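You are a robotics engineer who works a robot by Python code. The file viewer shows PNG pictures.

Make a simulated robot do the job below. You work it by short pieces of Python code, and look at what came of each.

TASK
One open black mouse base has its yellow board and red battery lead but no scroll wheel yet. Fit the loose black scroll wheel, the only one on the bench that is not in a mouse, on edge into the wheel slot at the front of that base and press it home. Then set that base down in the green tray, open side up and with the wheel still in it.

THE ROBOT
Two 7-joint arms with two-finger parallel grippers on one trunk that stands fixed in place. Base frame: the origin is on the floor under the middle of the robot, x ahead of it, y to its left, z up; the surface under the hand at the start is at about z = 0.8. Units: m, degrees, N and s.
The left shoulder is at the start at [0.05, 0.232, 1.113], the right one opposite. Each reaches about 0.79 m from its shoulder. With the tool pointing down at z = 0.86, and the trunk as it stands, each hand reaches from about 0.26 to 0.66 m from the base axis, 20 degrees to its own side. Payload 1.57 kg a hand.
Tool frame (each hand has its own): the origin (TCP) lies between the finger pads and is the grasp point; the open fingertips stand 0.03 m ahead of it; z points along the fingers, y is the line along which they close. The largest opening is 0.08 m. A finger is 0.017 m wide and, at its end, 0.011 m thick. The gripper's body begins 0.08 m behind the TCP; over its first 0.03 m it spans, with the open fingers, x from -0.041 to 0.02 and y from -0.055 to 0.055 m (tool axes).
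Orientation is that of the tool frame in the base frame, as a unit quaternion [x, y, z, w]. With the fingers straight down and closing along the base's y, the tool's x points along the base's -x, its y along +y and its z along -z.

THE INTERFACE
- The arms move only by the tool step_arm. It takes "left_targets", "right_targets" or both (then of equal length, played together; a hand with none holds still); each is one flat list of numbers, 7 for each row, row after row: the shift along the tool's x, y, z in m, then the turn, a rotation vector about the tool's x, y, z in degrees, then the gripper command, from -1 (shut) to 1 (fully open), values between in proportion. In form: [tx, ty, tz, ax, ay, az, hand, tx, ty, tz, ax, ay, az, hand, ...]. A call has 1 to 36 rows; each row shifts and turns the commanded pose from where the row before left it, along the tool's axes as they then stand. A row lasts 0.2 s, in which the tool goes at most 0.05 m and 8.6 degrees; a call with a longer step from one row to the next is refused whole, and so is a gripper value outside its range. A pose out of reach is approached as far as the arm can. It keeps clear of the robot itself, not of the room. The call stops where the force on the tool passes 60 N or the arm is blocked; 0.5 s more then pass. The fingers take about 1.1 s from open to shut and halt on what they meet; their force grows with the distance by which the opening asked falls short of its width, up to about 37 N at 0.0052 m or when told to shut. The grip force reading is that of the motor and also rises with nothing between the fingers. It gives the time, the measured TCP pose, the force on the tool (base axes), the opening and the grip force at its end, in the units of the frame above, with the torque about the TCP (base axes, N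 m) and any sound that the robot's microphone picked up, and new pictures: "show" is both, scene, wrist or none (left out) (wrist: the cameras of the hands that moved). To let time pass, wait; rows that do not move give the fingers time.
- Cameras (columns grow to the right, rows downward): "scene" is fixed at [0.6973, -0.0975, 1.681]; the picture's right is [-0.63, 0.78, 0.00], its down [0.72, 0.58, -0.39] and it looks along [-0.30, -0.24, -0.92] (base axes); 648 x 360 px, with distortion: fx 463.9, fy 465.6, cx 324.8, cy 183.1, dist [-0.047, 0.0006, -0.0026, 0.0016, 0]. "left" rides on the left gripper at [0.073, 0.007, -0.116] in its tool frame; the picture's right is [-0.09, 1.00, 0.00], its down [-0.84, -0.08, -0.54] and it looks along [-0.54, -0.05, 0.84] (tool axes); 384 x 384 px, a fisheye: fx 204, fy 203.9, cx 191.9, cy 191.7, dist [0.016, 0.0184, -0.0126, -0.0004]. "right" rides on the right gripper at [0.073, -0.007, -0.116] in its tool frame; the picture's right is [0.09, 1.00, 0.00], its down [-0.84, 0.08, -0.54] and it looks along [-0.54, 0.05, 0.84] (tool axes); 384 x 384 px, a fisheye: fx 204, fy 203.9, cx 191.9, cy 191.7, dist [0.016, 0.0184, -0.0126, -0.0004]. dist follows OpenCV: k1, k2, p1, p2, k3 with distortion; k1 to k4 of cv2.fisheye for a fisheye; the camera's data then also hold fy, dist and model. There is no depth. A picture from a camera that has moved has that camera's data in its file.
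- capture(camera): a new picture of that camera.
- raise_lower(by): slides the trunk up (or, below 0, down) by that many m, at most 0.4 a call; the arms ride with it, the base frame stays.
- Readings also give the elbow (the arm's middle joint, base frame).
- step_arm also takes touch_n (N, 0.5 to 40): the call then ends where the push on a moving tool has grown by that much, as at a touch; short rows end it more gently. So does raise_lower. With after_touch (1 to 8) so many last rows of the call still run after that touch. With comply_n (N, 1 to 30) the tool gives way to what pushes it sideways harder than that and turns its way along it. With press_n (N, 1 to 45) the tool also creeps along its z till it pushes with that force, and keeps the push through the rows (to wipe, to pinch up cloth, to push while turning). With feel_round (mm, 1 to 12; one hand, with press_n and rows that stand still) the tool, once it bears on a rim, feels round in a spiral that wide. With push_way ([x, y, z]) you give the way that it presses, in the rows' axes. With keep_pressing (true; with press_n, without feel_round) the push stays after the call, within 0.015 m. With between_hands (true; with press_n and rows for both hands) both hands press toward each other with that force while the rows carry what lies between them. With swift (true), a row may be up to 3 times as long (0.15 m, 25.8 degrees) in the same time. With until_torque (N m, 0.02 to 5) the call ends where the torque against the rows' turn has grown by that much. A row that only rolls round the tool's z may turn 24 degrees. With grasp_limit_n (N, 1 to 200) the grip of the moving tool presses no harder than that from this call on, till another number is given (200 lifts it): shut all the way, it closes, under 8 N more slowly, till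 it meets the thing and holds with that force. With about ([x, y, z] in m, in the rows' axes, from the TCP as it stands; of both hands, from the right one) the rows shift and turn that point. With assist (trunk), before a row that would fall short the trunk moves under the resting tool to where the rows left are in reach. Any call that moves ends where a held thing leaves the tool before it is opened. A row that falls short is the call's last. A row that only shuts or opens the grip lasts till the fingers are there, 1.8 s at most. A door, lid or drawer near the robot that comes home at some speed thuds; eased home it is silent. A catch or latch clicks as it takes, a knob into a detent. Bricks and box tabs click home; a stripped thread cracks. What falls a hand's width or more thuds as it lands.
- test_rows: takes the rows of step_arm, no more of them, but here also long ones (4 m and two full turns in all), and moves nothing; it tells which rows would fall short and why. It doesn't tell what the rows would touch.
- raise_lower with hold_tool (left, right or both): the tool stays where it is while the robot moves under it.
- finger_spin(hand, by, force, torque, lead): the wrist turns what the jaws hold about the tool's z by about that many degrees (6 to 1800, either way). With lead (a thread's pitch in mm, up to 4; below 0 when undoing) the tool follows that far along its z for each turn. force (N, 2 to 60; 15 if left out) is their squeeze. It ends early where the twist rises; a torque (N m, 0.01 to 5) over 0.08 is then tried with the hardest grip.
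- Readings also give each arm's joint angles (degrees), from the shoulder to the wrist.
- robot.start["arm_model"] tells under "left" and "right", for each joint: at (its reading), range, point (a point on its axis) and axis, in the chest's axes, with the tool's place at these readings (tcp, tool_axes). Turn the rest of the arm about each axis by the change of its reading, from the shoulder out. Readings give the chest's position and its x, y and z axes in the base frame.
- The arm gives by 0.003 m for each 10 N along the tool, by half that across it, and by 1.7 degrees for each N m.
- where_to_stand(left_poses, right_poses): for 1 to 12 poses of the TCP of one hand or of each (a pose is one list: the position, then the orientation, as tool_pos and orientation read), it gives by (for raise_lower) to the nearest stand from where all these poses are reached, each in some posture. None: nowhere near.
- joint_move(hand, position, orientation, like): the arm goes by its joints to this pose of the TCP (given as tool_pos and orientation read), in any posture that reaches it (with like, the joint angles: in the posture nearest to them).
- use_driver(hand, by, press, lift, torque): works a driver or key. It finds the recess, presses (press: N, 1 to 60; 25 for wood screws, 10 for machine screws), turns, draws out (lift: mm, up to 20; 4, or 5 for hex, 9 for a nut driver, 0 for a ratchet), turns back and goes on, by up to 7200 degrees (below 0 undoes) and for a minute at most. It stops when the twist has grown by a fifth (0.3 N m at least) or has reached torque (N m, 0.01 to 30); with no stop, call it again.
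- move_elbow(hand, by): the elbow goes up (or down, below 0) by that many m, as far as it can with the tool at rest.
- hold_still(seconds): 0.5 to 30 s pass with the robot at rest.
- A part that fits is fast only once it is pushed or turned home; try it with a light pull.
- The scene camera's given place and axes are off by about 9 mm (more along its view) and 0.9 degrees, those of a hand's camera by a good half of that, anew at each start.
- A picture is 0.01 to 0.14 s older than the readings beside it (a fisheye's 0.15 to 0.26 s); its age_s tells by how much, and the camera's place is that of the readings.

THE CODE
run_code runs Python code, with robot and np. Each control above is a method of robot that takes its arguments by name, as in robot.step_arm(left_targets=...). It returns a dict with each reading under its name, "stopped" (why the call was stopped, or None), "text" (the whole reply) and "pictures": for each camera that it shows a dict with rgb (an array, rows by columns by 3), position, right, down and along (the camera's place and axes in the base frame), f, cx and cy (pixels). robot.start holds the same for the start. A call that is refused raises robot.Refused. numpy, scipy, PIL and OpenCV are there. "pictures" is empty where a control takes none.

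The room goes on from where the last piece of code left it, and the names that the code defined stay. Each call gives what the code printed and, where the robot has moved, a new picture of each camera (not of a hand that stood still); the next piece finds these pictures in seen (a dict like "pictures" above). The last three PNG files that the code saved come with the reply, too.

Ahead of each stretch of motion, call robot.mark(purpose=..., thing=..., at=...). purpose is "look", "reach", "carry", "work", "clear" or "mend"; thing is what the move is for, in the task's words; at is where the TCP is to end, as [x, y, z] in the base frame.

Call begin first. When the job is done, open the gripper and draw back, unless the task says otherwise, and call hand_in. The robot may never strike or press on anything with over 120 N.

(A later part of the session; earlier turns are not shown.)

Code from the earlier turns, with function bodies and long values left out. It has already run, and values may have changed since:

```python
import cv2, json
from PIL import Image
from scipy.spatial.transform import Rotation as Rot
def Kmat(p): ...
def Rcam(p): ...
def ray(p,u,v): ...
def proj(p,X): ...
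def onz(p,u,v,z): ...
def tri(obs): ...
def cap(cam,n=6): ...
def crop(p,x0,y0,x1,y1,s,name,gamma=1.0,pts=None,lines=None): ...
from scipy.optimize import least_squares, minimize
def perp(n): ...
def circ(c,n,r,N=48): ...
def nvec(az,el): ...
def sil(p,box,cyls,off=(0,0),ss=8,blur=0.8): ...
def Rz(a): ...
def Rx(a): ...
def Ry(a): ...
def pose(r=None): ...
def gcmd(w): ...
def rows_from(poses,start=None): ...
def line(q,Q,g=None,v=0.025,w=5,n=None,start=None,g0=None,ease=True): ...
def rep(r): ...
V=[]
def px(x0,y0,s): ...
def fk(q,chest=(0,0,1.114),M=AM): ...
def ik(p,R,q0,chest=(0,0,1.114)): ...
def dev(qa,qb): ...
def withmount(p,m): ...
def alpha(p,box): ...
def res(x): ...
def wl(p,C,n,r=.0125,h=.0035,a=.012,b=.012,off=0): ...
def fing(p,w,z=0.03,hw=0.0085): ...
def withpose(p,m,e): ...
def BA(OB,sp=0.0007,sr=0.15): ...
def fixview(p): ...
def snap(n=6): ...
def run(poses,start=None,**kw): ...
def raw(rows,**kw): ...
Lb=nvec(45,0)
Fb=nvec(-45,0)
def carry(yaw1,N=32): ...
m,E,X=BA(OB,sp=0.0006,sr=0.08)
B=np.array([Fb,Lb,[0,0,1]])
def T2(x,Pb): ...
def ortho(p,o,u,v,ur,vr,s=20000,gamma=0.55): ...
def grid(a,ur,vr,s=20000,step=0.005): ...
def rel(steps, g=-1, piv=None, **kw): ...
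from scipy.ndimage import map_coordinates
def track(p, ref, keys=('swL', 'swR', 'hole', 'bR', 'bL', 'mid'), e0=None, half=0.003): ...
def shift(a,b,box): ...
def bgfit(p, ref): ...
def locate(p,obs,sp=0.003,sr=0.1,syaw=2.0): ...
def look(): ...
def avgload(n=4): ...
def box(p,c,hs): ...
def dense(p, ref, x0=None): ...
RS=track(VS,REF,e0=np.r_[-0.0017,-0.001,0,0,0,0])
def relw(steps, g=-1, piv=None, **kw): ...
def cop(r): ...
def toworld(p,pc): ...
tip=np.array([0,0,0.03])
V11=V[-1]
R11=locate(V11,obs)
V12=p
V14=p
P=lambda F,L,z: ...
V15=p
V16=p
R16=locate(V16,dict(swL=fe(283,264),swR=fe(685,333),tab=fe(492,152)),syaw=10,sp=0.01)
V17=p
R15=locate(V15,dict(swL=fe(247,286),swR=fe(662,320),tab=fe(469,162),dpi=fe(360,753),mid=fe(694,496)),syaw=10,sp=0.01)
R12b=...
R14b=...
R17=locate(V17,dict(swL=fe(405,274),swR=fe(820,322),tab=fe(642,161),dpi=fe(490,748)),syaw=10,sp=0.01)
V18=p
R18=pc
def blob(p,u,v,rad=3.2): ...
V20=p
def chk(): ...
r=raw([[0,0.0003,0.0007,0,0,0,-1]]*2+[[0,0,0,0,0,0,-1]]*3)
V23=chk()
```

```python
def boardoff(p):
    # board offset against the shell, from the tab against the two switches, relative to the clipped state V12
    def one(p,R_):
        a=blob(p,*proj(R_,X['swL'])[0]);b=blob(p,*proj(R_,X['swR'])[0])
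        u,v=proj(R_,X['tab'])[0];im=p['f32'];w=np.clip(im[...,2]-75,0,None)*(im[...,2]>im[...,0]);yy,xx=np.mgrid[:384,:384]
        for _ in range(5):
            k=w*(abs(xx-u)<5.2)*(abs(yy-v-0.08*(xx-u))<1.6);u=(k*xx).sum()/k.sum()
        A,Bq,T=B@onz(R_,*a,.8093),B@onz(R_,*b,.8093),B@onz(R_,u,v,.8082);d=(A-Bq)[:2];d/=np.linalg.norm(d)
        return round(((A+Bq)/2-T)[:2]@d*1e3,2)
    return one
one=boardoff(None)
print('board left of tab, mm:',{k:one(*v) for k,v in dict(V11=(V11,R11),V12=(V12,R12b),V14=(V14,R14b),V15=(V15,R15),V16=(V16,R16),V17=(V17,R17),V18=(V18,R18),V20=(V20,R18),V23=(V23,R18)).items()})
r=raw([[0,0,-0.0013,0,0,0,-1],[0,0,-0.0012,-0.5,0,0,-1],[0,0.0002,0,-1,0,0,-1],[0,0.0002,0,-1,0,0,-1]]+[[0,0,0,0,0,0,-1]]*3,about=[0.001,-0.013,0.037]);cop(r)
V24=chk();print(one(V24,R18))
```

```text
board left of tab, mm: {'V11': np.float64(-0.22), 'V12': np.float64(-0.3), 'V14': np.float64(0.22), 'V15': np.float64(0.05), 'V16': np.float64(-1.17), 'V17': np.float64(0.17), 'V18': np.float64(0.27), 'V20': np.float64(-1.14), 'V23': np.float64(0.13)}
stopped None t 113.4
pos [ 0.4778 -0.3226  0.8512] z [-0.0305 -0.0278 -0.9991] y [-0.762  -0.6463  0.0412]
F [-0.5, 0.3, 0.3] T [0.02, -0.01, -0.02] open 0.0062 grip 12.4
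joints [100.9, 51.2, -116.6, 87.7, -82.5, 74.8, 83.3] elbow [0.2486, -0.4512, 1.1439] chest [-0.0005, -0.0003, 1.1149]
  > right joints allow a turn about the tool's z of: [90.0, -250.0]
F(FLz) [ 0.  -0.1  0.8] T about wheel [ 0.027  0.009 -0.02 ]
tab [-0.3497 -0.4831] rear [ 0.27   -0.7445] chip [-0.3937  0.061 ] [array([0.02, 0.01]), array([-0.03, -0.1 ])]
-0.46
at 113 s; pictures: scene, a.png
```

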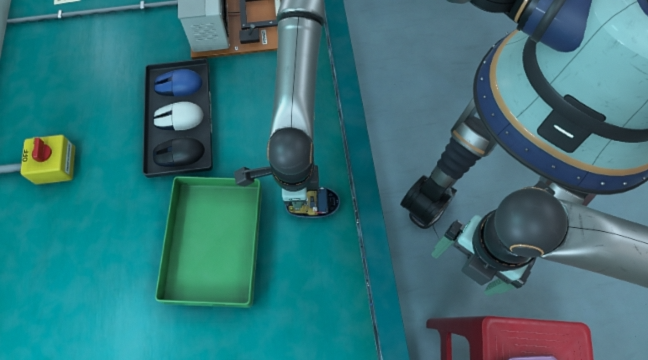

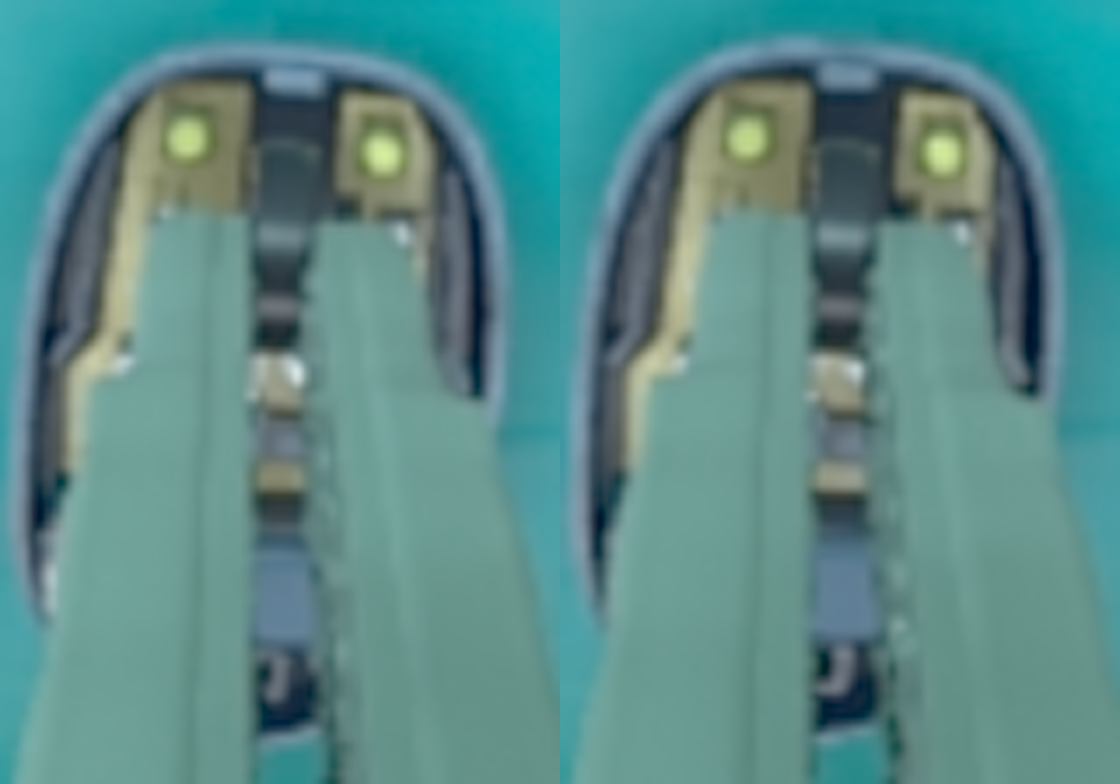

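```python
r=raw([[0,0,0.0007,0,0,0,-1]]*3+[[0,0,0,0,0,0,-1]]*3);cop(r)
V25=chk();print(one(V25,R18))
```

```text
stopped None t 114.7
pos [ 0.477  -0.3216  0.8505] z [-0.0286 -0.0286 -0.9992] y [-0.7603 -0.6483  0.0404]
F [0.4, 0.9, 1.9] T [0.01, -0.02, -0.01] open 0.0062 grip 12.4
joints [100.8, 51.2, -116.5, 87.5, -82.4, 74.8, 83.1] elbow [0.2486, -0.4512, 1.1439] chest [-0.0007, -0.0002, 1.1149]
  > right joints allow a turn about the tool's z of: [90.0, -250.0]
F(FLz) [-1.2 -0.3  2. ] T about wheel [ 0.034 -0.051 -0.008]
tab [-0.3671  0.1454] rear [ 0.0896 -0.3291] chip [-0.334   0.1247] [array([-0.04, -0.  ]), array([-0.04, -0.04])]
-0.32
at 115 s; pictures: scene, a.png
```

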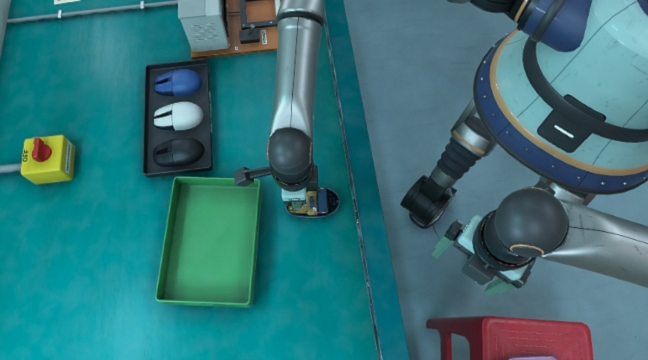

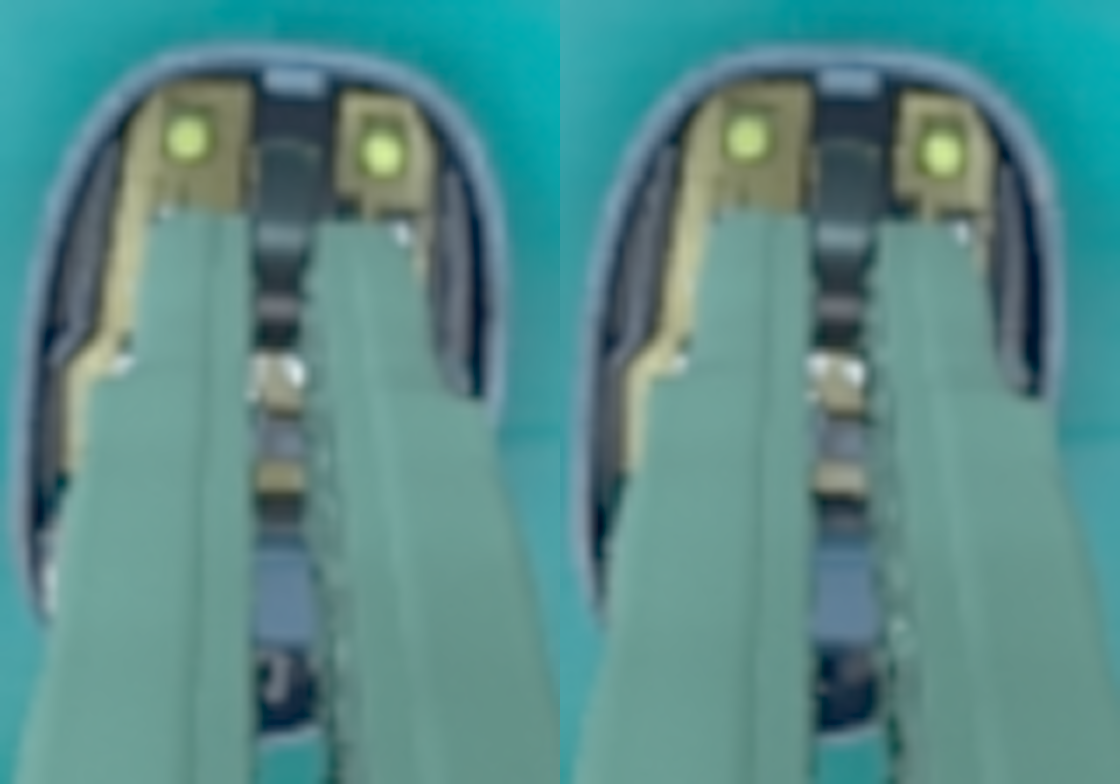

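```python
r=raw([[-0.0002,0,0.0007,0.3,0,0,-1]]*3+[[0,0,0,0,0,0,-1]]*3,about=[0.001,-0.013,0.037]);cop(r)
V26=chk();print(one(V26,R18))
```

```text
stopped None t 116.0
pos [ 0.4785 -0.3237  0.8504] z [-0.019  -0.0221 -0.9996] y [-0.7606 -0.6486  0.0288]
F [-1.2, 0.5, 6.2] T [0.01, -0.02, 0.02] open 0.0063 grip 12.5
joints [100.7, 51.8, -116.5, 88.0, -82.8, 74.1, 83.2] elbow [0.244, -0.4513, 1.1407] chest [-0.001, -0.0, 1.1149]
  > right joints allow a turn about the tool's z of: [90.0, -250.0]
F(FLz) [-0.8 -0.7  6.3] T about wheel [ 0.054 -0.031  0.022]
tab [-0.9918  0.4001] rear [0.0577 0.5945] chip [-0.5585  0.0837] [array([-0.33,  0.24]), array([-0.4 ,  0.09])]
-0.6
at 116 s; pictures: scene, a.png
```

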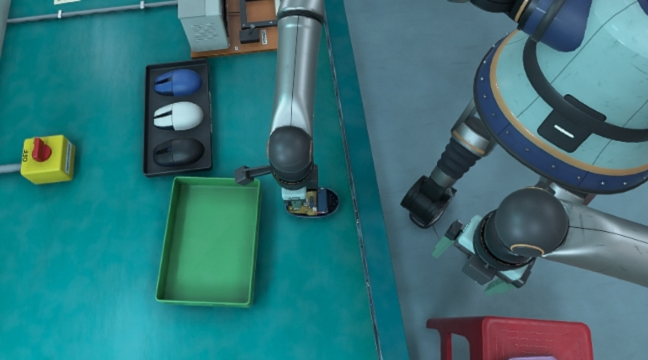

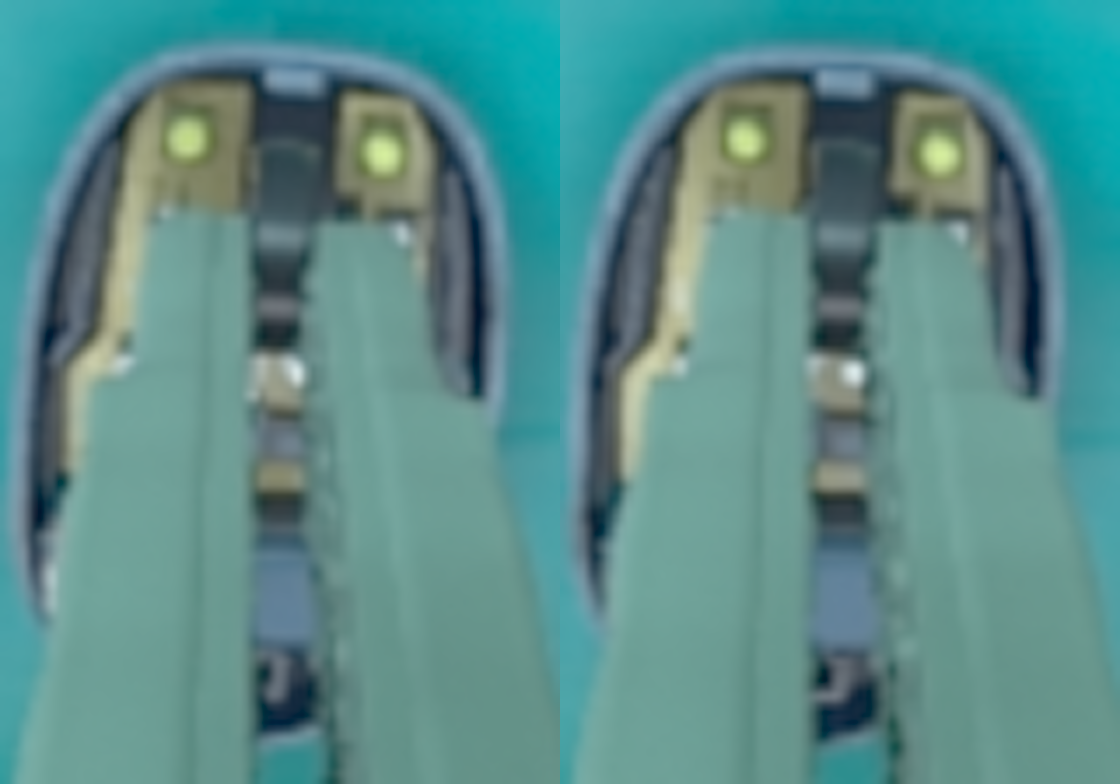

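```python
g=gcmd(0.045)
r=raw([[0,-0.0001,-0.0011,0.5,0,0,-1]]*3+[[0,0,0,0,0,0,-1]]+[[0,0,0,0,0,0,g]]*3,about=[0.001,-0.013,0.037]);cop(r)
p=snap(8);V27=p
crop(p,155,125,240,240,9,'a.png',0.6);
```

```text
stopped None t 117.9
pos [ 0.4782 -0.3242  0.8507] z [-0.0027 -0.001  -1.    ] y [-0.7609 -0.6489  0.0027]
F [-0.3, -0.3, 0.2] T [-0.02, -0.02, 0.03] open 0.045 grip 0.1
joints [100.8, 53.2, -116.1, 89.2, -83.0, 72.8, 83.1] elbow [0.2363, -0.4581, 1.1418] chest [-0.0005, -0.0003, 1.1149]
  > right joints allow a turn about the tool's z of: [90.0, -250.0]
F(FLz) [-0.2  0.   0.1] T about wheel [-0.002 -0.036  0.03 ]
at 118 s; pictures: scene, right, a.png
```

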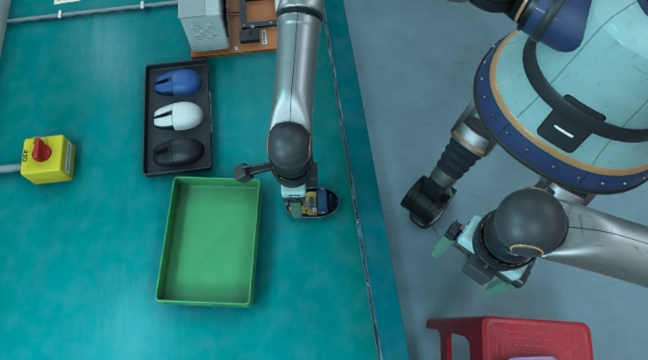

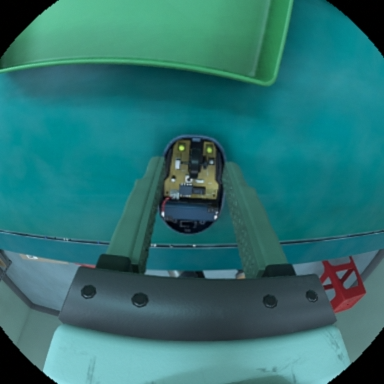

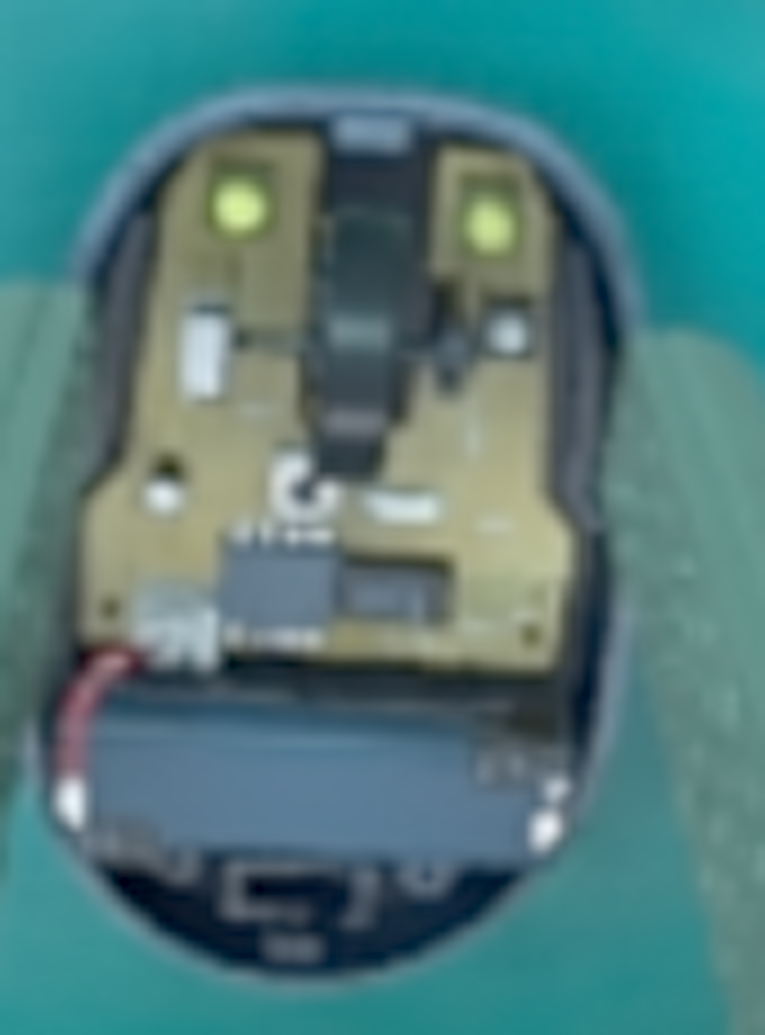

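```python
def mk(c,hf,hl,s=0.0006):
    a,b=np.meshgrid(np.arange(-hf,hf+1e-9,s),np.arange(-hl,hl+1e-9,s));return c+a.reshape(-1,1)*Fb+b.reshape(-1,1)*Lb
def samp(im,q): return np.stack([map_coordinates(im[...,c],[q[:,1],q[:,0]],order=1) for c in range(3)],1)
def reg(p,ref,pts,x0,free=(0,1,2,5),pcam=None):
    A=cv2.GaussianBlur(np.sqrt(ref['f32']),(0,0),0.8);Bm=cv2.GaussianBlur(np.sqrt(p['f32']),(0,0),0.8)
    nz=lambda v:((v-v.mean(0))/np.linalg.norm(v-v.mean(0))).ravel()
    T=[nz(samp(A,proj(ref,P_))) for P_ in pts];c=B.T@[.5618,.1102,.8138];x0=np.array(x0,float);free=list(free)
    def f(y):
        x=x0.copy();x[free]=y-20;R=Rot.from_rotvec(B.T@np.radians(x[3:])).as_matrix()
        return np.concatenate([nz(samp(Bm,proj(pcam or ref,(P_-c)@R.T+c+B.T@x[:3]/1e3)))-t for P_,t in zip(pts,T)])
    s=least_squares(f,x0[free]+20,diff_step=0.003);x=x0.copy();x[free]=s.x-20;return x.round(2),round(s.cost,2)
Bp=lambda F,L,z,a,b:mk(B.T@[F,L,z],a,b)
shellF=[mk(X['tab']+.001*Fb,.003,.0042),Bp(.579,.128,.805,.003,.003),Bp(.579,.0925,.805,.003,.003),Bp(.584,.11,.805,.002,.009),mk((X['bR']+X['bL'])/2-0.006*Fb,.005,.009),Bp(.477,.11,.805,.004,.012),Bp(.499,.110,.816,.003,.008)]
boardF=[mk(X['swL'],.003,.003),mk(X['swR'],.003,.003),mk(X['enc'],.005,.003),mk(X['cap'],.003,.002),Bp(.5335,.114,.806,.007,.008),Bp(.5335,.102,.806,.004,.006)]
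fh=px(155,125,9)
R27=locate(V27,dict(swL=fh(240,206),swR=fh(490,223),tab=fh(372,130),dpi=fh(308,488),mid=fh(509,333),cap=fh(163,494),enc=fh(205,352),bR=fh(428,868)),syaw=10,sp=0.01)
for nm,Rr in dict(V12=R12b,V14=R14b,V27=R27).items():
    for rn,ref in dict(R11=R11).items():
        a,c1=reg(Rr,ref,shellF,np.zeros(6),pcam=Rr);b,c2=reg(Rr,ref,boardF,a,free=(0,1,5),pcam=Rr);print(nm,rn,'shell',a,c1,'board-shell',(b-a).round(2),c2)
shellS=[mk(X['bR'],.004,.004),mk(X['bL'],.004,.004),mk((X['bR']+X['bL'])/2-0.004*Fb,.009,.009),Bp(.55,.084,.8058,.016,.003),Bp(.509,.086,.8155,.004,.002),Bp(.477,.11,.805,.004,.012),Bp(.56,.138,.805,.008,.003)]
boardS=[mk(X['enc'],.006,.003),mk(X['swL']-.001*Fb,.002,.003),mk(X['swR']-.001*Fb,.002,.003),mk(X['hole'],.004,.005),mk(X['slotL']+.001*Lb+.002*Fb,.003,.0015)]
for i in list(range(11,48)):
    if i in (12,14,19,33,34): continue
    x0=np.r_[0,2 if 15<i<28 or i==35 else 0,-1,0,-3 if i in(30,41,43,47) else 0,0]
    x0[3]=np.degrees(np.arccos(-V[i]['tool'][1][2,2]))-42.3
    a,c1=reg(V[i],RS,shellS,x0,free=(0,1,2,3,4,5) if i in (30,41,43,47) else (0,1,2,5));b,c2=reg(V[i],RS,boardS,a,free=(0,1,5));print(i,'shell',a,c1,'board-shell',(b-a)[[0,1,5]].round(2),c2)
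```

```text
e [-0.0034  0.0054  0.0002] yaw 3.8 res [ 0.  -0.1  0.2  0.2 -0.3 -0.7 -0.3  0.4  0.1  0.4  0.5 -0.3 -0.3  0.2
 -0.  -0.1]
V12 R11 shell [-0.51 -0.01 -1.25  0.    0.   -0.47] 0.72 board-shell [ 0.04 -0.01  0.    0.    0.    0.77] 0.36
V14 R11 shell [-0.41 -0.44 -1.28  0.    0.   -0.54] 0.75 board-shell [0.06 0.41 0.   0.   0.   1.02] 0.3
V27 R11 shell [-0.81 -0.08 -0.67  0.    0.   -0.6 ] 0.36 board-shell [0.29 0.25 0.   0.   0.   0.26] 0.21
11 shell [ 0.09  0.32  0.92 -2.    0.    0.27] 0.36 board-shell [ 0.03 -0.45 -1.02] 0.4
13 shell [-0.02  0.4   1.64 -2.    0.    0.34] 0.25 board-shell [ 0.11 -0.41 -0.8 ] 0.35
15 shell [-0.13  0.64  1.16  0.    0.   -0.21] 0.21 board-shell [-0.01 -0.28 -0.69] 0.29
16 shell [ 0.08  1.61  0.74  0.    0.   -0.55] 0.37 board-shell [-0.43 -0.53 -0.8 ] 0.22
17 shell [-0.92  2.38  1.32  0.    0.   -0.53] 0.27 board-shell [-0.18 -0.44 -0.51] 0.3
18 shell [-1.26  3.53  2.8   0.    0.   -0.46] 0.37 board-shell [-0.23 -0.82 -1.22] 0.32
20 shell [-0.27  3.21  0.52  0.    0.   -0.91] 0.23 board-shell [-0.36 -0.62 -0.28] 0.19
21 shell [-0.    3.26  1.37  0.    0.   -1.23] 0.21 board-shell [-0.58 -0.56 -0.67] 0.39
22 shell [-0.06  3.2   0.97  0.    0.   -1.15] 0.26 board-shell [-0.37 -0.65 -0.86] 0.34
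23 shell [-0.14  3.11  1.19  0.    0.   -0.28] 0.23 board-shell [-0.3  -0.59 -1.  ] 0.4
24 shell [-0.38  3.15  1.2   0.    0.   -0.08] 0.2 board-shell [-0.14 -0.76 -1.28] 0.34
25 shell [-0.37  2.61  3.28  0.    0.    0.16] 0.26 board-shell [-0.08 -0.35 -0.85] 0.24
26 shell [-0.17  2.07  3.67  0.    0.   -1.04] 0.46 board-shell [-0.15 -0.01  0.19] 0.31
27 shell [ 0.49  2.13 -1.76  0.    0.   -1.35] 0.14 board-shell [-0.23 -0.05 -0.15] 0.22
28 shell [0. 0. 0. 0. 0. 0.] 0.0 board-shell [0. 0. 0.] 0.0
29 shell [ 0.01  0.4   1.35  0.    0.   -0.04] 0.19 board-shell [-0.24 -0.39 -0.06] 0.2
30 shell [ 0.24 -0.43 -1.16  2.88 -2.53  0.59] 0.48 board-shell [-0.38 -0.18  0.13] 0.23
31 shell [ 0.33  0.01 -0.5   0.    0.    0.36] 0.23 board-shell [-0.35 -0.7  -0.33] 0.1
32 shell [ 0.49  1.83  1.88  0.    0.   -0.38] 0.35 board-shell [-0.68 -0.56 -0.32] 0.15
35 shell [ 0.33  1.75 -0.62  0.    0.   -0.1 ] 0.39 board-shell [-0.57 -0.2  -0.24] 0.34
36 shell [-0.36 -0.51 -1.81  1.    0.    0.97] 0.25 board-shell [ 0.18 -0.45 -0.51] 0.15
37 shell [-0.26  0.02 -0.77  1.    0.    0.47] 0.28 board-shell [ 0.06 -0.39 -0.32] 0.16
38 shell [-0.56  0.18  0.03  1.    0.    0.24] 0.33 board-shell [-0.19 -0.55 -0.85] 0.47
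39 shell [-0.56 -0.97 -2.    1.    0.   -0.26] 0.15 board-shell [ 0.    0.13 -0.26] 0.38
40 shell [-0.44  0.24 -1.02  1.    0.    0.25] 0.2 board-shell [-0.09 -0.84 -0.62] 0.44
41 shell [ 0.7   0.44 -5.52  0.78 -0.51  0.17] 0.54 board-shell [-0.88 -2.15 -1.08] 0.26
42 shell [-0.29  0.06 -1.17  1.    0.   -0.03] 0.18 board-shell [-0.04 -0.48 -0.94] 0.22
43 shell [-0.28  0.56 -2.45  3.81 -2.1  -0.12] 0.41 board-shell [-0.03 -0.19  0.11] 0.21
44 shell [-0.45  0.47 -1.15  1.    0.    1.44] 0.19 board-shell [ 0.17 -0.43 -1.11] 0.16
45 shell [-0.58  0.37 -1.52  1.    0.    1.52] 0.15 board-shell [ 0.21 -0.53 -1.15] 0.13
46 shell [-0.33  0.33 -2.05  1.    0.    1.56] 0.2 board-shell [ 0.01 -0.53 -0.92] 0.12
47 shell [-0.16  0.12 -2.77  3.22 -2.1   0.98] 0.43 board-shell [-0.08 -0.06  0.31] 0.28
at 118 s; pictures: none, as the robot has not moved
```

```python
S0=R27['tool'];print(B@(S0[0]+S0[1]@tip),np.degrees(np.arctan2(-S0[1][0,1],S0[1][1,1])),one(V27,R27))
r=raw([[0.0005,0,0,0,0,0,gcmd(0.014)],[0,0,0,0,0,0,-1],[0,0,0,0,0,0,-1]]+[[0,0,-0.0018,0,0,0,-1]]*3+[[0,0,0,0,0,0,-1]]*2,grasp_limit_n=12);cop(r)
V28=chk();print(one(V28,R18))
```

```text
[0.5602 0.1104 0.8206] 134.2334891388936 -0.05
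stopped None t 122.3
pos [ 0.4766 -0.3245  0.8559] z [-0.0018  0.0008 -1.    ] y [-0.7609 -0.6489  0.0008]
F [-0.4, 0.2, -0.4] T [0.02, 0.01, -0.01] open 0.0059 grip 12.2
joints [101.2, 53.3, -115.8, 89.2, -82.8, 73.5, 82.9] elbow [0.2408, -0.4601, 1.1453] chest [-0.0005, -0.0003, 1.1149]
  > right joints allow a turn about the tool's z of: [90.0, -250.0]
F(FLz) [-0.1  0.6 -0.2] T about wheel [-0.014  0.016 -0.011]
tab [-0.0725 -0.9291] rear [ 0.0434 -2.5775] chip [-0.5361  0.0247] [array([-0.06,  1.17]), array([-0.  ,  1.33])]
-0.52
at 122 s; pictures: scene, right, a.png
```

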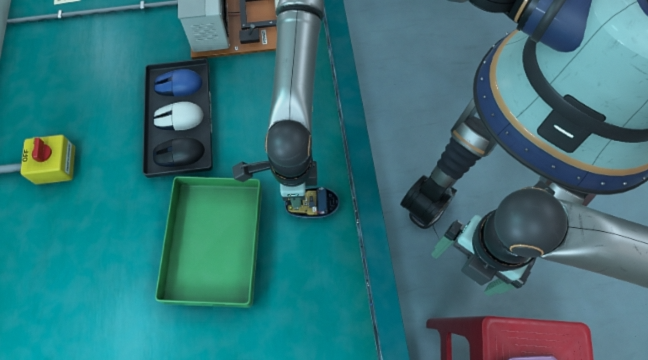

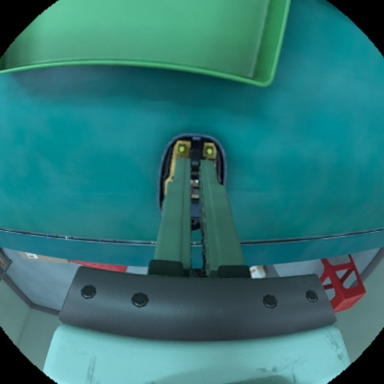

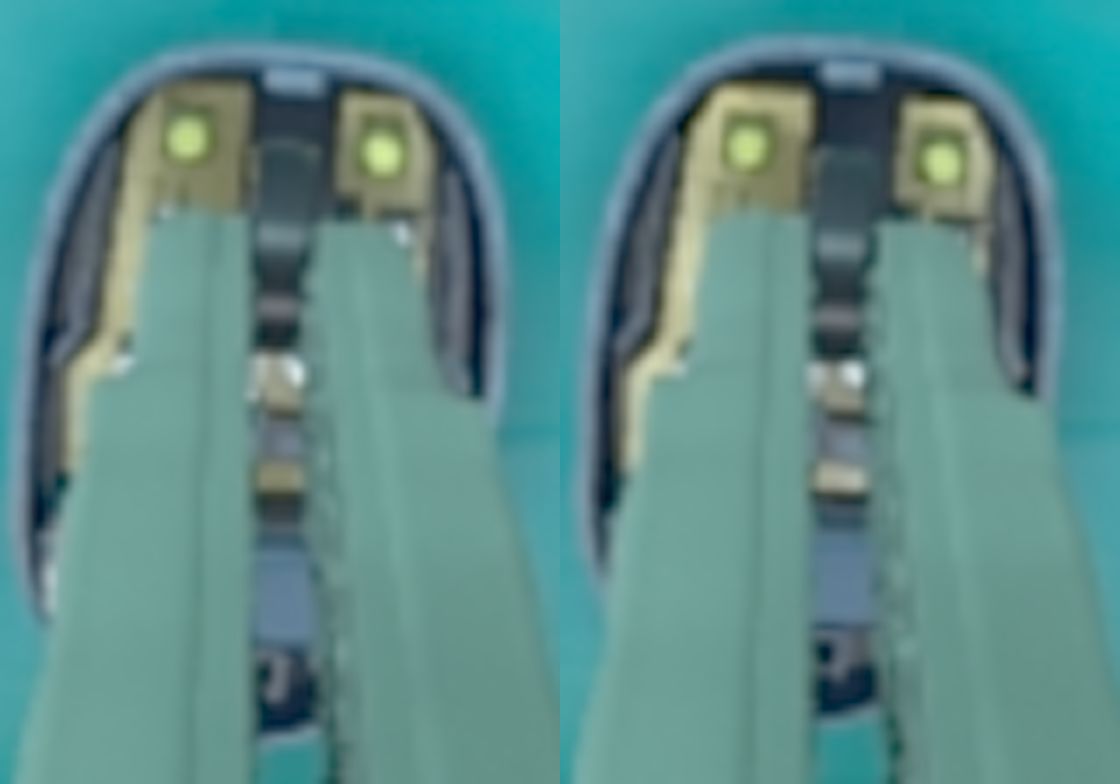

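```python
r=raw([[0,-0.0001,0.0013,0,0,0,-1]]*3+[[0,0,0,0,0,0,-1]]*2);cop(r)
V29=chk();print(one(V29,R18))
```

```text
stopped None t 123.4
pos [ 0.4772 -0.3227  0.8498] z [-0.0027 -0.001  -1.    ] y [-0.7609 -0.6489  0.0027]
F [1.1, -0.9, 0.3] T [-0.02, 0.01, -0.04] open 0.0059 grip 12.0
joints [100.7, 53.2, -115.9, 89.3, -83.1, 73.0, 83.1] elbow [0.2396, -0.4569, 1.1426] chest [-0.0005, -0.0003, 1.1149]
  > right joints allow a turn about the tool's z of: [90.0, -250.0]
F(FLz) [ 0.2  0.1 -0. ] T about wheel [-0.024  0.001 -0.04 ]
tab [0.0083 0.6149] rear [0.0071 0.5259] chip [-0.4133  0.3867] [array([-0.08,  1.33]), array([-0.04,  1.52])]
-0.3
at 123 s; pictures: scene, right, a.png
```

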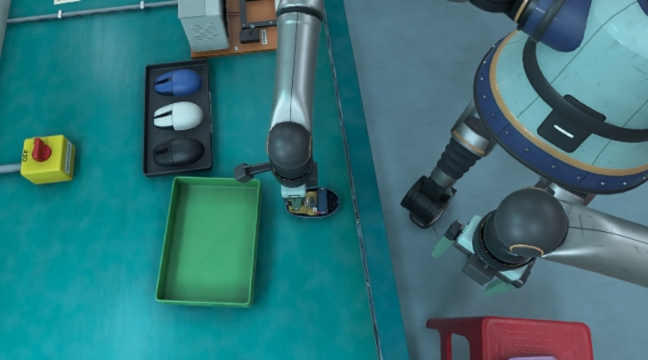

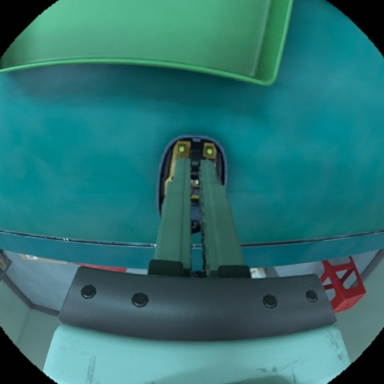

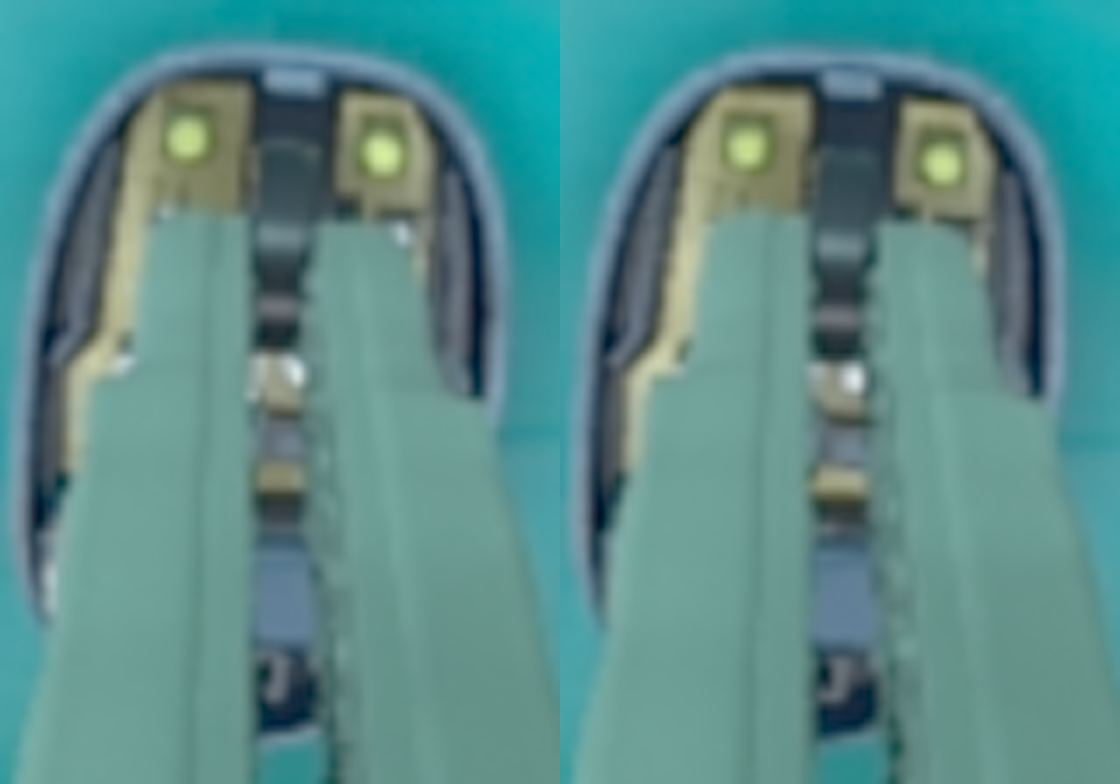

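```python
r=raw([[0,0,0.0009,-0.25,0,0,-1]]*4+[[0,0,0,0,0,0,-1]]*3,about=[0,-0.005,0.037]);cop(r)
V30=chk();print(one(V30,R18))
```

```text
stopped None t 124.9
pos [ 0.4782 -0.3223  0.8494] z [-0.0122 -0.012  -0.9999] y [-0.7608 -0.6488  0.017 ]
F [0.7, -0.3, 3.9] T [-0.04, -0.03, 0.01] open 0.0059 grip 12.0
joints [100.5, 52.4, -116.0, 88.6, -83.2, 73.5, 83.4] elbow [0.245, -0.456, 1.1424] chest [-0.0007, -0.0002, 1.1149]
  > right joints allow a turn about the tool's z of: [90.0, -250.0]
F(FLz) [ 1.2 -0.5  4.1] T about wheel [ 0.015 -0.001  0.01 ]
tab [-0.2192  0.8873] rear [0.1576 0.9751] chip [-0.3744  1.0885] [array([-0.27,  1.49]), array([-0.22,  1.45])]
0.52
at 125 s; pictures: scene, a.png
```

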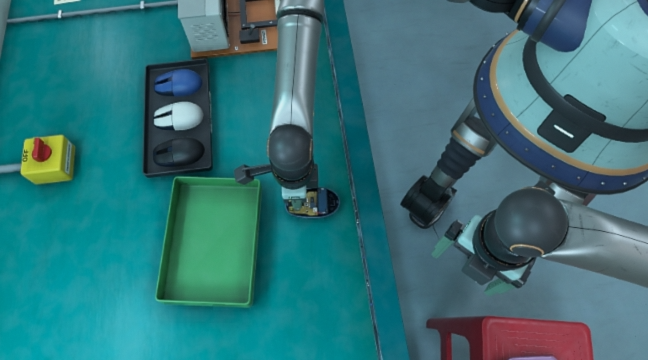

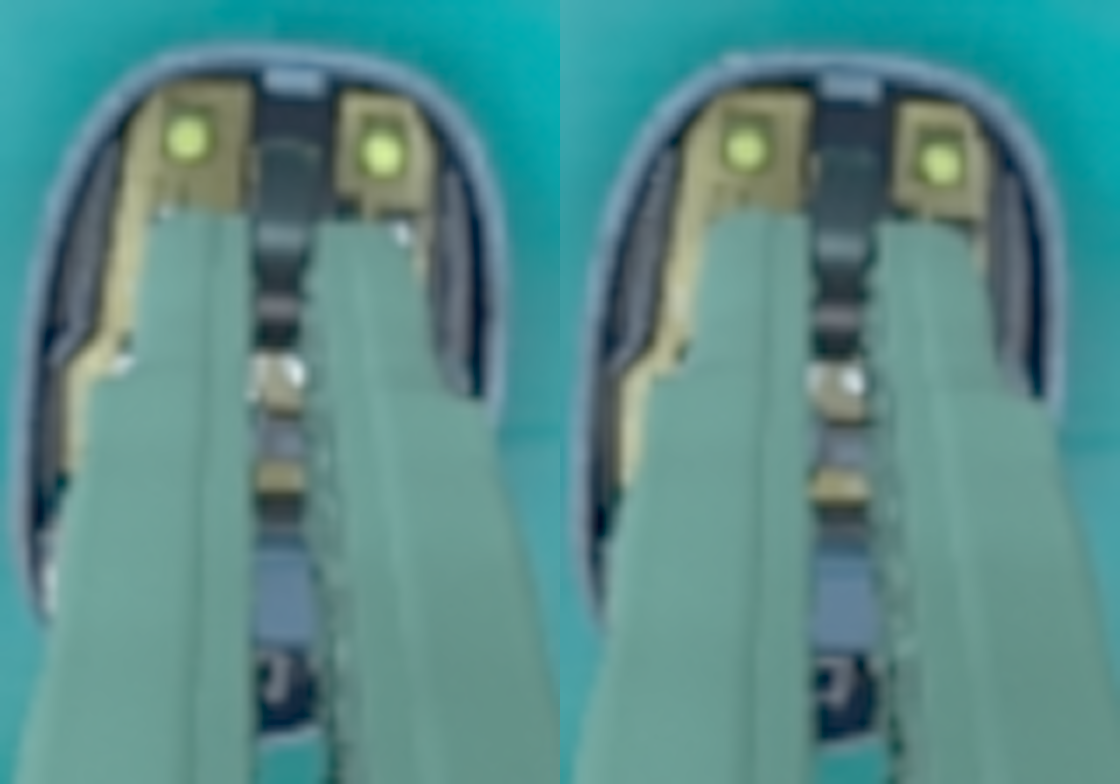

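```python
def chk():
    p=snap(8)
    t=shift(V18,p,(189,134,205,144));sw=np.mean([blob(p,u,v+1)-blob(V18,u,v) for u,v in [(181.5,147),(209,149.5)]],0)
    print('tab',t,'rear',shift(V18,p,(191,215,200,236)),'sw',sw,'| wheel L in shell',round(110.8+t[0]*0.77,2),'wheel L in board',round(110.3+sw[0]*0.77,2))
    a=crop(V18,155,128,235,240,7,'a.png',0.55);b=crop(p,155,128,235,240,7,'a.png',0.55);Image.fromarray(np.hstack([a,b])).save('a.png');return p
r=raw([[0.0004,0,-0.001,0,0,0,-1],[0.0005,0.0003,-0.0006,0,0,0,-1],[0.0002,0.0005,0,0,0,0,-1],[0,0.0005,0.0002,0,0,0,-1],[0,0.0004,0.0003,0,0,0,-1]]+[[0,0,0,0,0,0,-1]]*3);cop(r)
V31=chk()
```

```text
stopped None t 126.6
pos [ 0.4777 -0.3242  0.8501] z [-0.0131 -0.0094 -0.9999] y [-0.7608 -0.6488  0.0161]
F [0.2, 0.6, 1.2] T [0.07, -0.03, 0.02] open 0.0059 grip 12.1
joints [100.5, 52.7, -116.0, 88.6, -83.1, 73.6, 83.0] elbow [0.2395, -0.4561, 1.1407] chest [-0.0006, -0.0002, 1.1149]
  > right joints allow a turn about the tool's z of: [90.0, -250.0]
F(FLz) [-0.8  0.8  2.1] T about wheel [0.043 0.002 0.02 ]
tab [-0.9321  1.441 ] rear [-0.0163  1.0119] sw [-0.2746  1.4594] | wheel L in shell 110.08 wheel L in board 110.09
at 127 s; pictures: scene, a.png
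```

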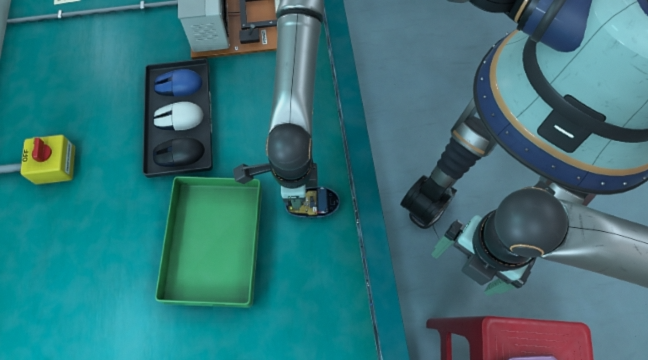

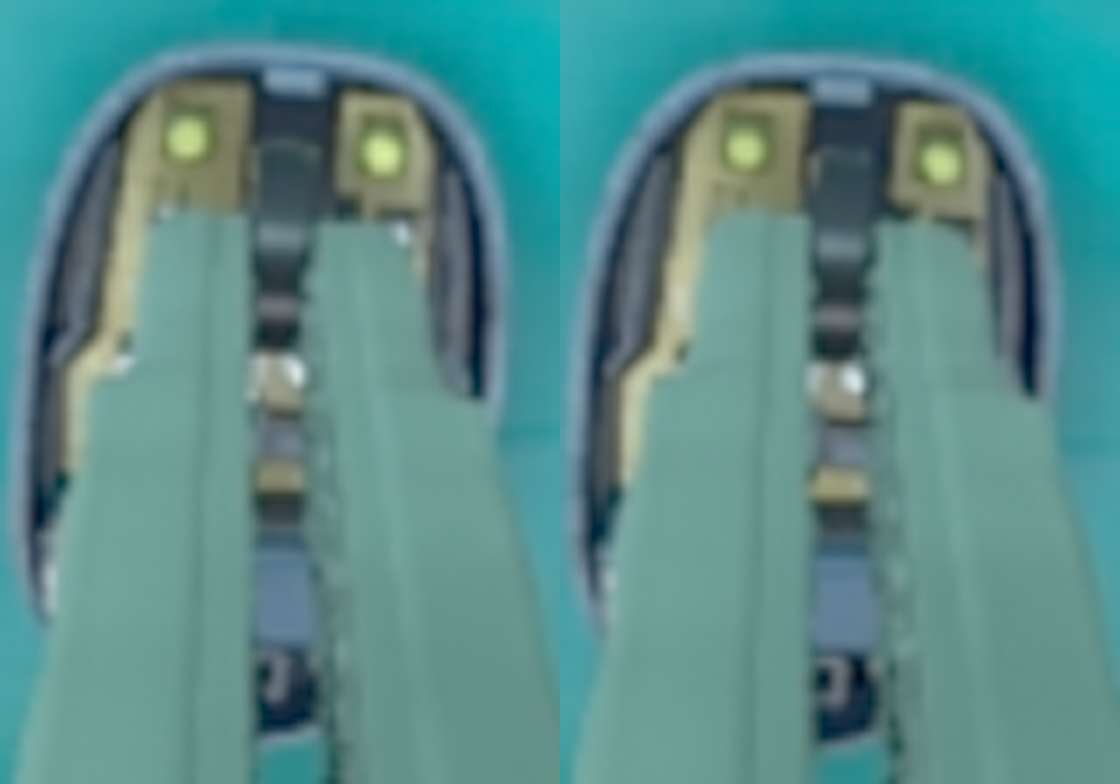

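```python
r=raw([[0,0.0006,0,0,0,0,-1]]*4+[[0,0,0,0,0,0,-1]]*3);cop(r)
V32=chk()
```

```text
stopped None t 128.1
pos [ 0.4751 -0.326   0.8493] z [-0.014  -0.0112 -0.9998] y [-0.7608 -0.6488  0.0179]
F [0.2, 0.3, -0.1] T [-0.02, 0.04, -0.01] open 0.0059 grip 11.5
joints [100.6, 53.1, -116.0, 89.1, -83.2, 73.7, 83.0] elbow [0.2397, -0.4567, 1.1431] chest [-0.0005, -0.0003, 1.1149]
  > right joints allow a turn about the tool's z of: [90.0, -250.0]
F(FLz) [-0.1  0.1  0.5] T about wheel [-0.044  0.009 -0.01 ]
tab [-1.7416  1.0172] rear [-0.6494  0.82  ] sw [-1.231   1.3643] | wheel L in shell 109.46 wheel L in board 109.35
at 128 s; pictures: scene, a.png
```

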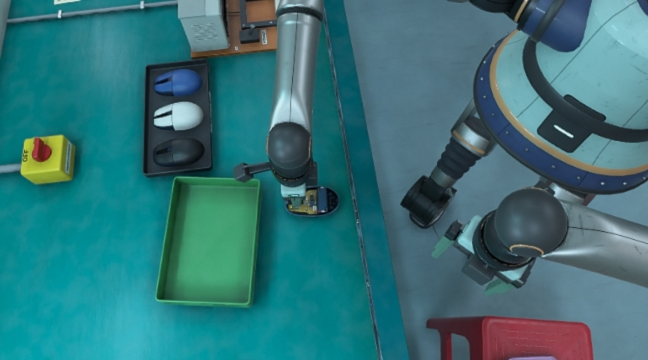

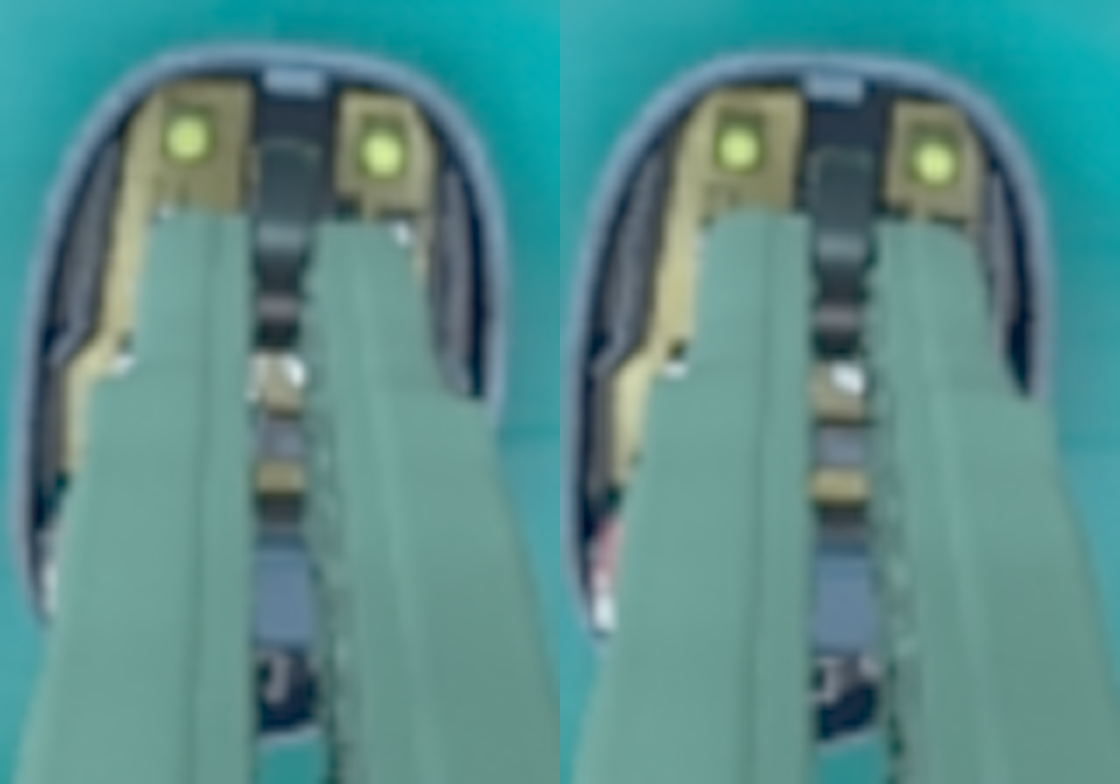

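```python
r=raw([[0,0,0.0005,0,0,0,-1]]*4+[[0,0,0,0,0,0,-1]]*3);cop(r)
V33=chk()
```

```text
stopped None t 129.6
pos [ 0.4753 -0.3259  0.8492] z [-0.0122 -0.012  -0.9999] y [-0.7608 -0.6488  0.017 ]
F [0.2, -0.6, 3.8] T [0.0, -0.03, 0.01] open 0.0059 grip 11.7
joints [100.5, 53.1, -116.0, 89.1, -83.3, 73.6, 83.1] elbow [0.2397, -0.4567, 1.1431] chest [-0.0008, -0.0001, 1.1149]
  > right joints allow a turn about the tool's z of: [90.0, -250.0]
  > heard: snap
F(FLz) [ 0.2 -1.   4.1] T about wheel [ 0.059 -0.011  0.011]
tab [-1.8699  1.0986] rear [-0.4228  1.0095] sw [-1.6234  1.3775] | wheel L in shell 109.36 wheel L in board 109.05
at 130 s; pictures: scene, a.png
```

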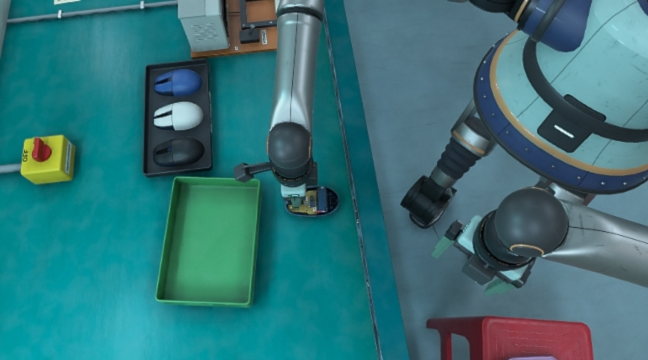

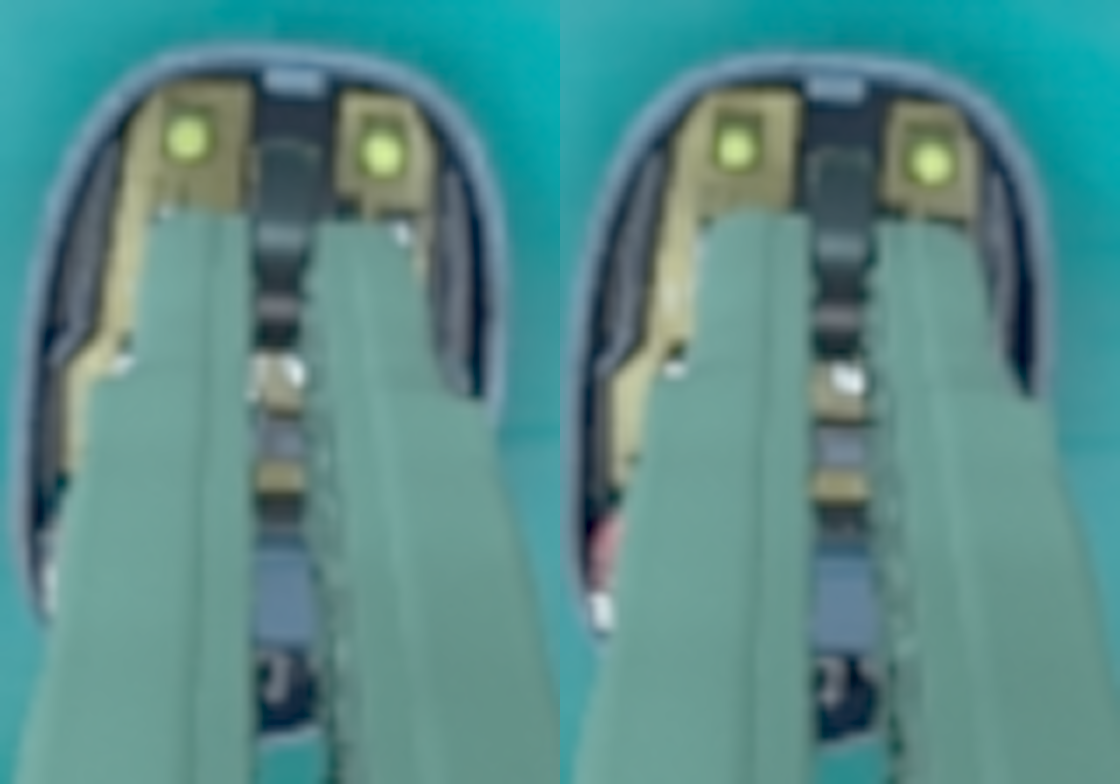

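```python
robot.mark(purpose='work',thing='scroll wheel, light pull to check the fit',at=[0.475,-0.326,0.853])
r=raw([[0,0.0002,-0.001,0,0,0,-1],[0,0.0002,-0.001,0,0,0,-1],[0,0,-0.0016,0,0,0,-1],[0,0,-0.0016,0,0,0,-1]]+[[0,0,0,0,0,0,-1]]*3);cop(r)
V34=chk();print('tray',shift(V33,V34,(245,55,295,95)))
```

```text
stopped None t 131.1
pos [ 0.4754 -0.3252  0.8528] z [-0.014  -0.0112 -0.9998] y [-0.7608 -0.6488  0.0179]
F [-0.1, -0.2, 0.4] T [-0.01, 0.01, 0.03] open 0.0059 grip 11.9
joints [103.3, 52.7, -118.8, 89.3, -81.5, 73.1, 82.8] elbow [0.2411, -0.4599, 1.1479] chest [-0.0, 0.0001, 1.1119]
  > right joints allow a turn about the tool's z of: [90.0, -250.0]
F(FLz) [-0.2 -0.1 -0.3] T about wheel [-0.01  -0.006  0.03 ]
tab [-2.3685  0.7371] rear [-0.7076 -0.6906] sw [-2.1203  0.8427] | wheel L in shell 108.98 wheel L in board 108.67
tray [-1.9177 -0.4824]
at 131 s; pictures: scene, a.png
```

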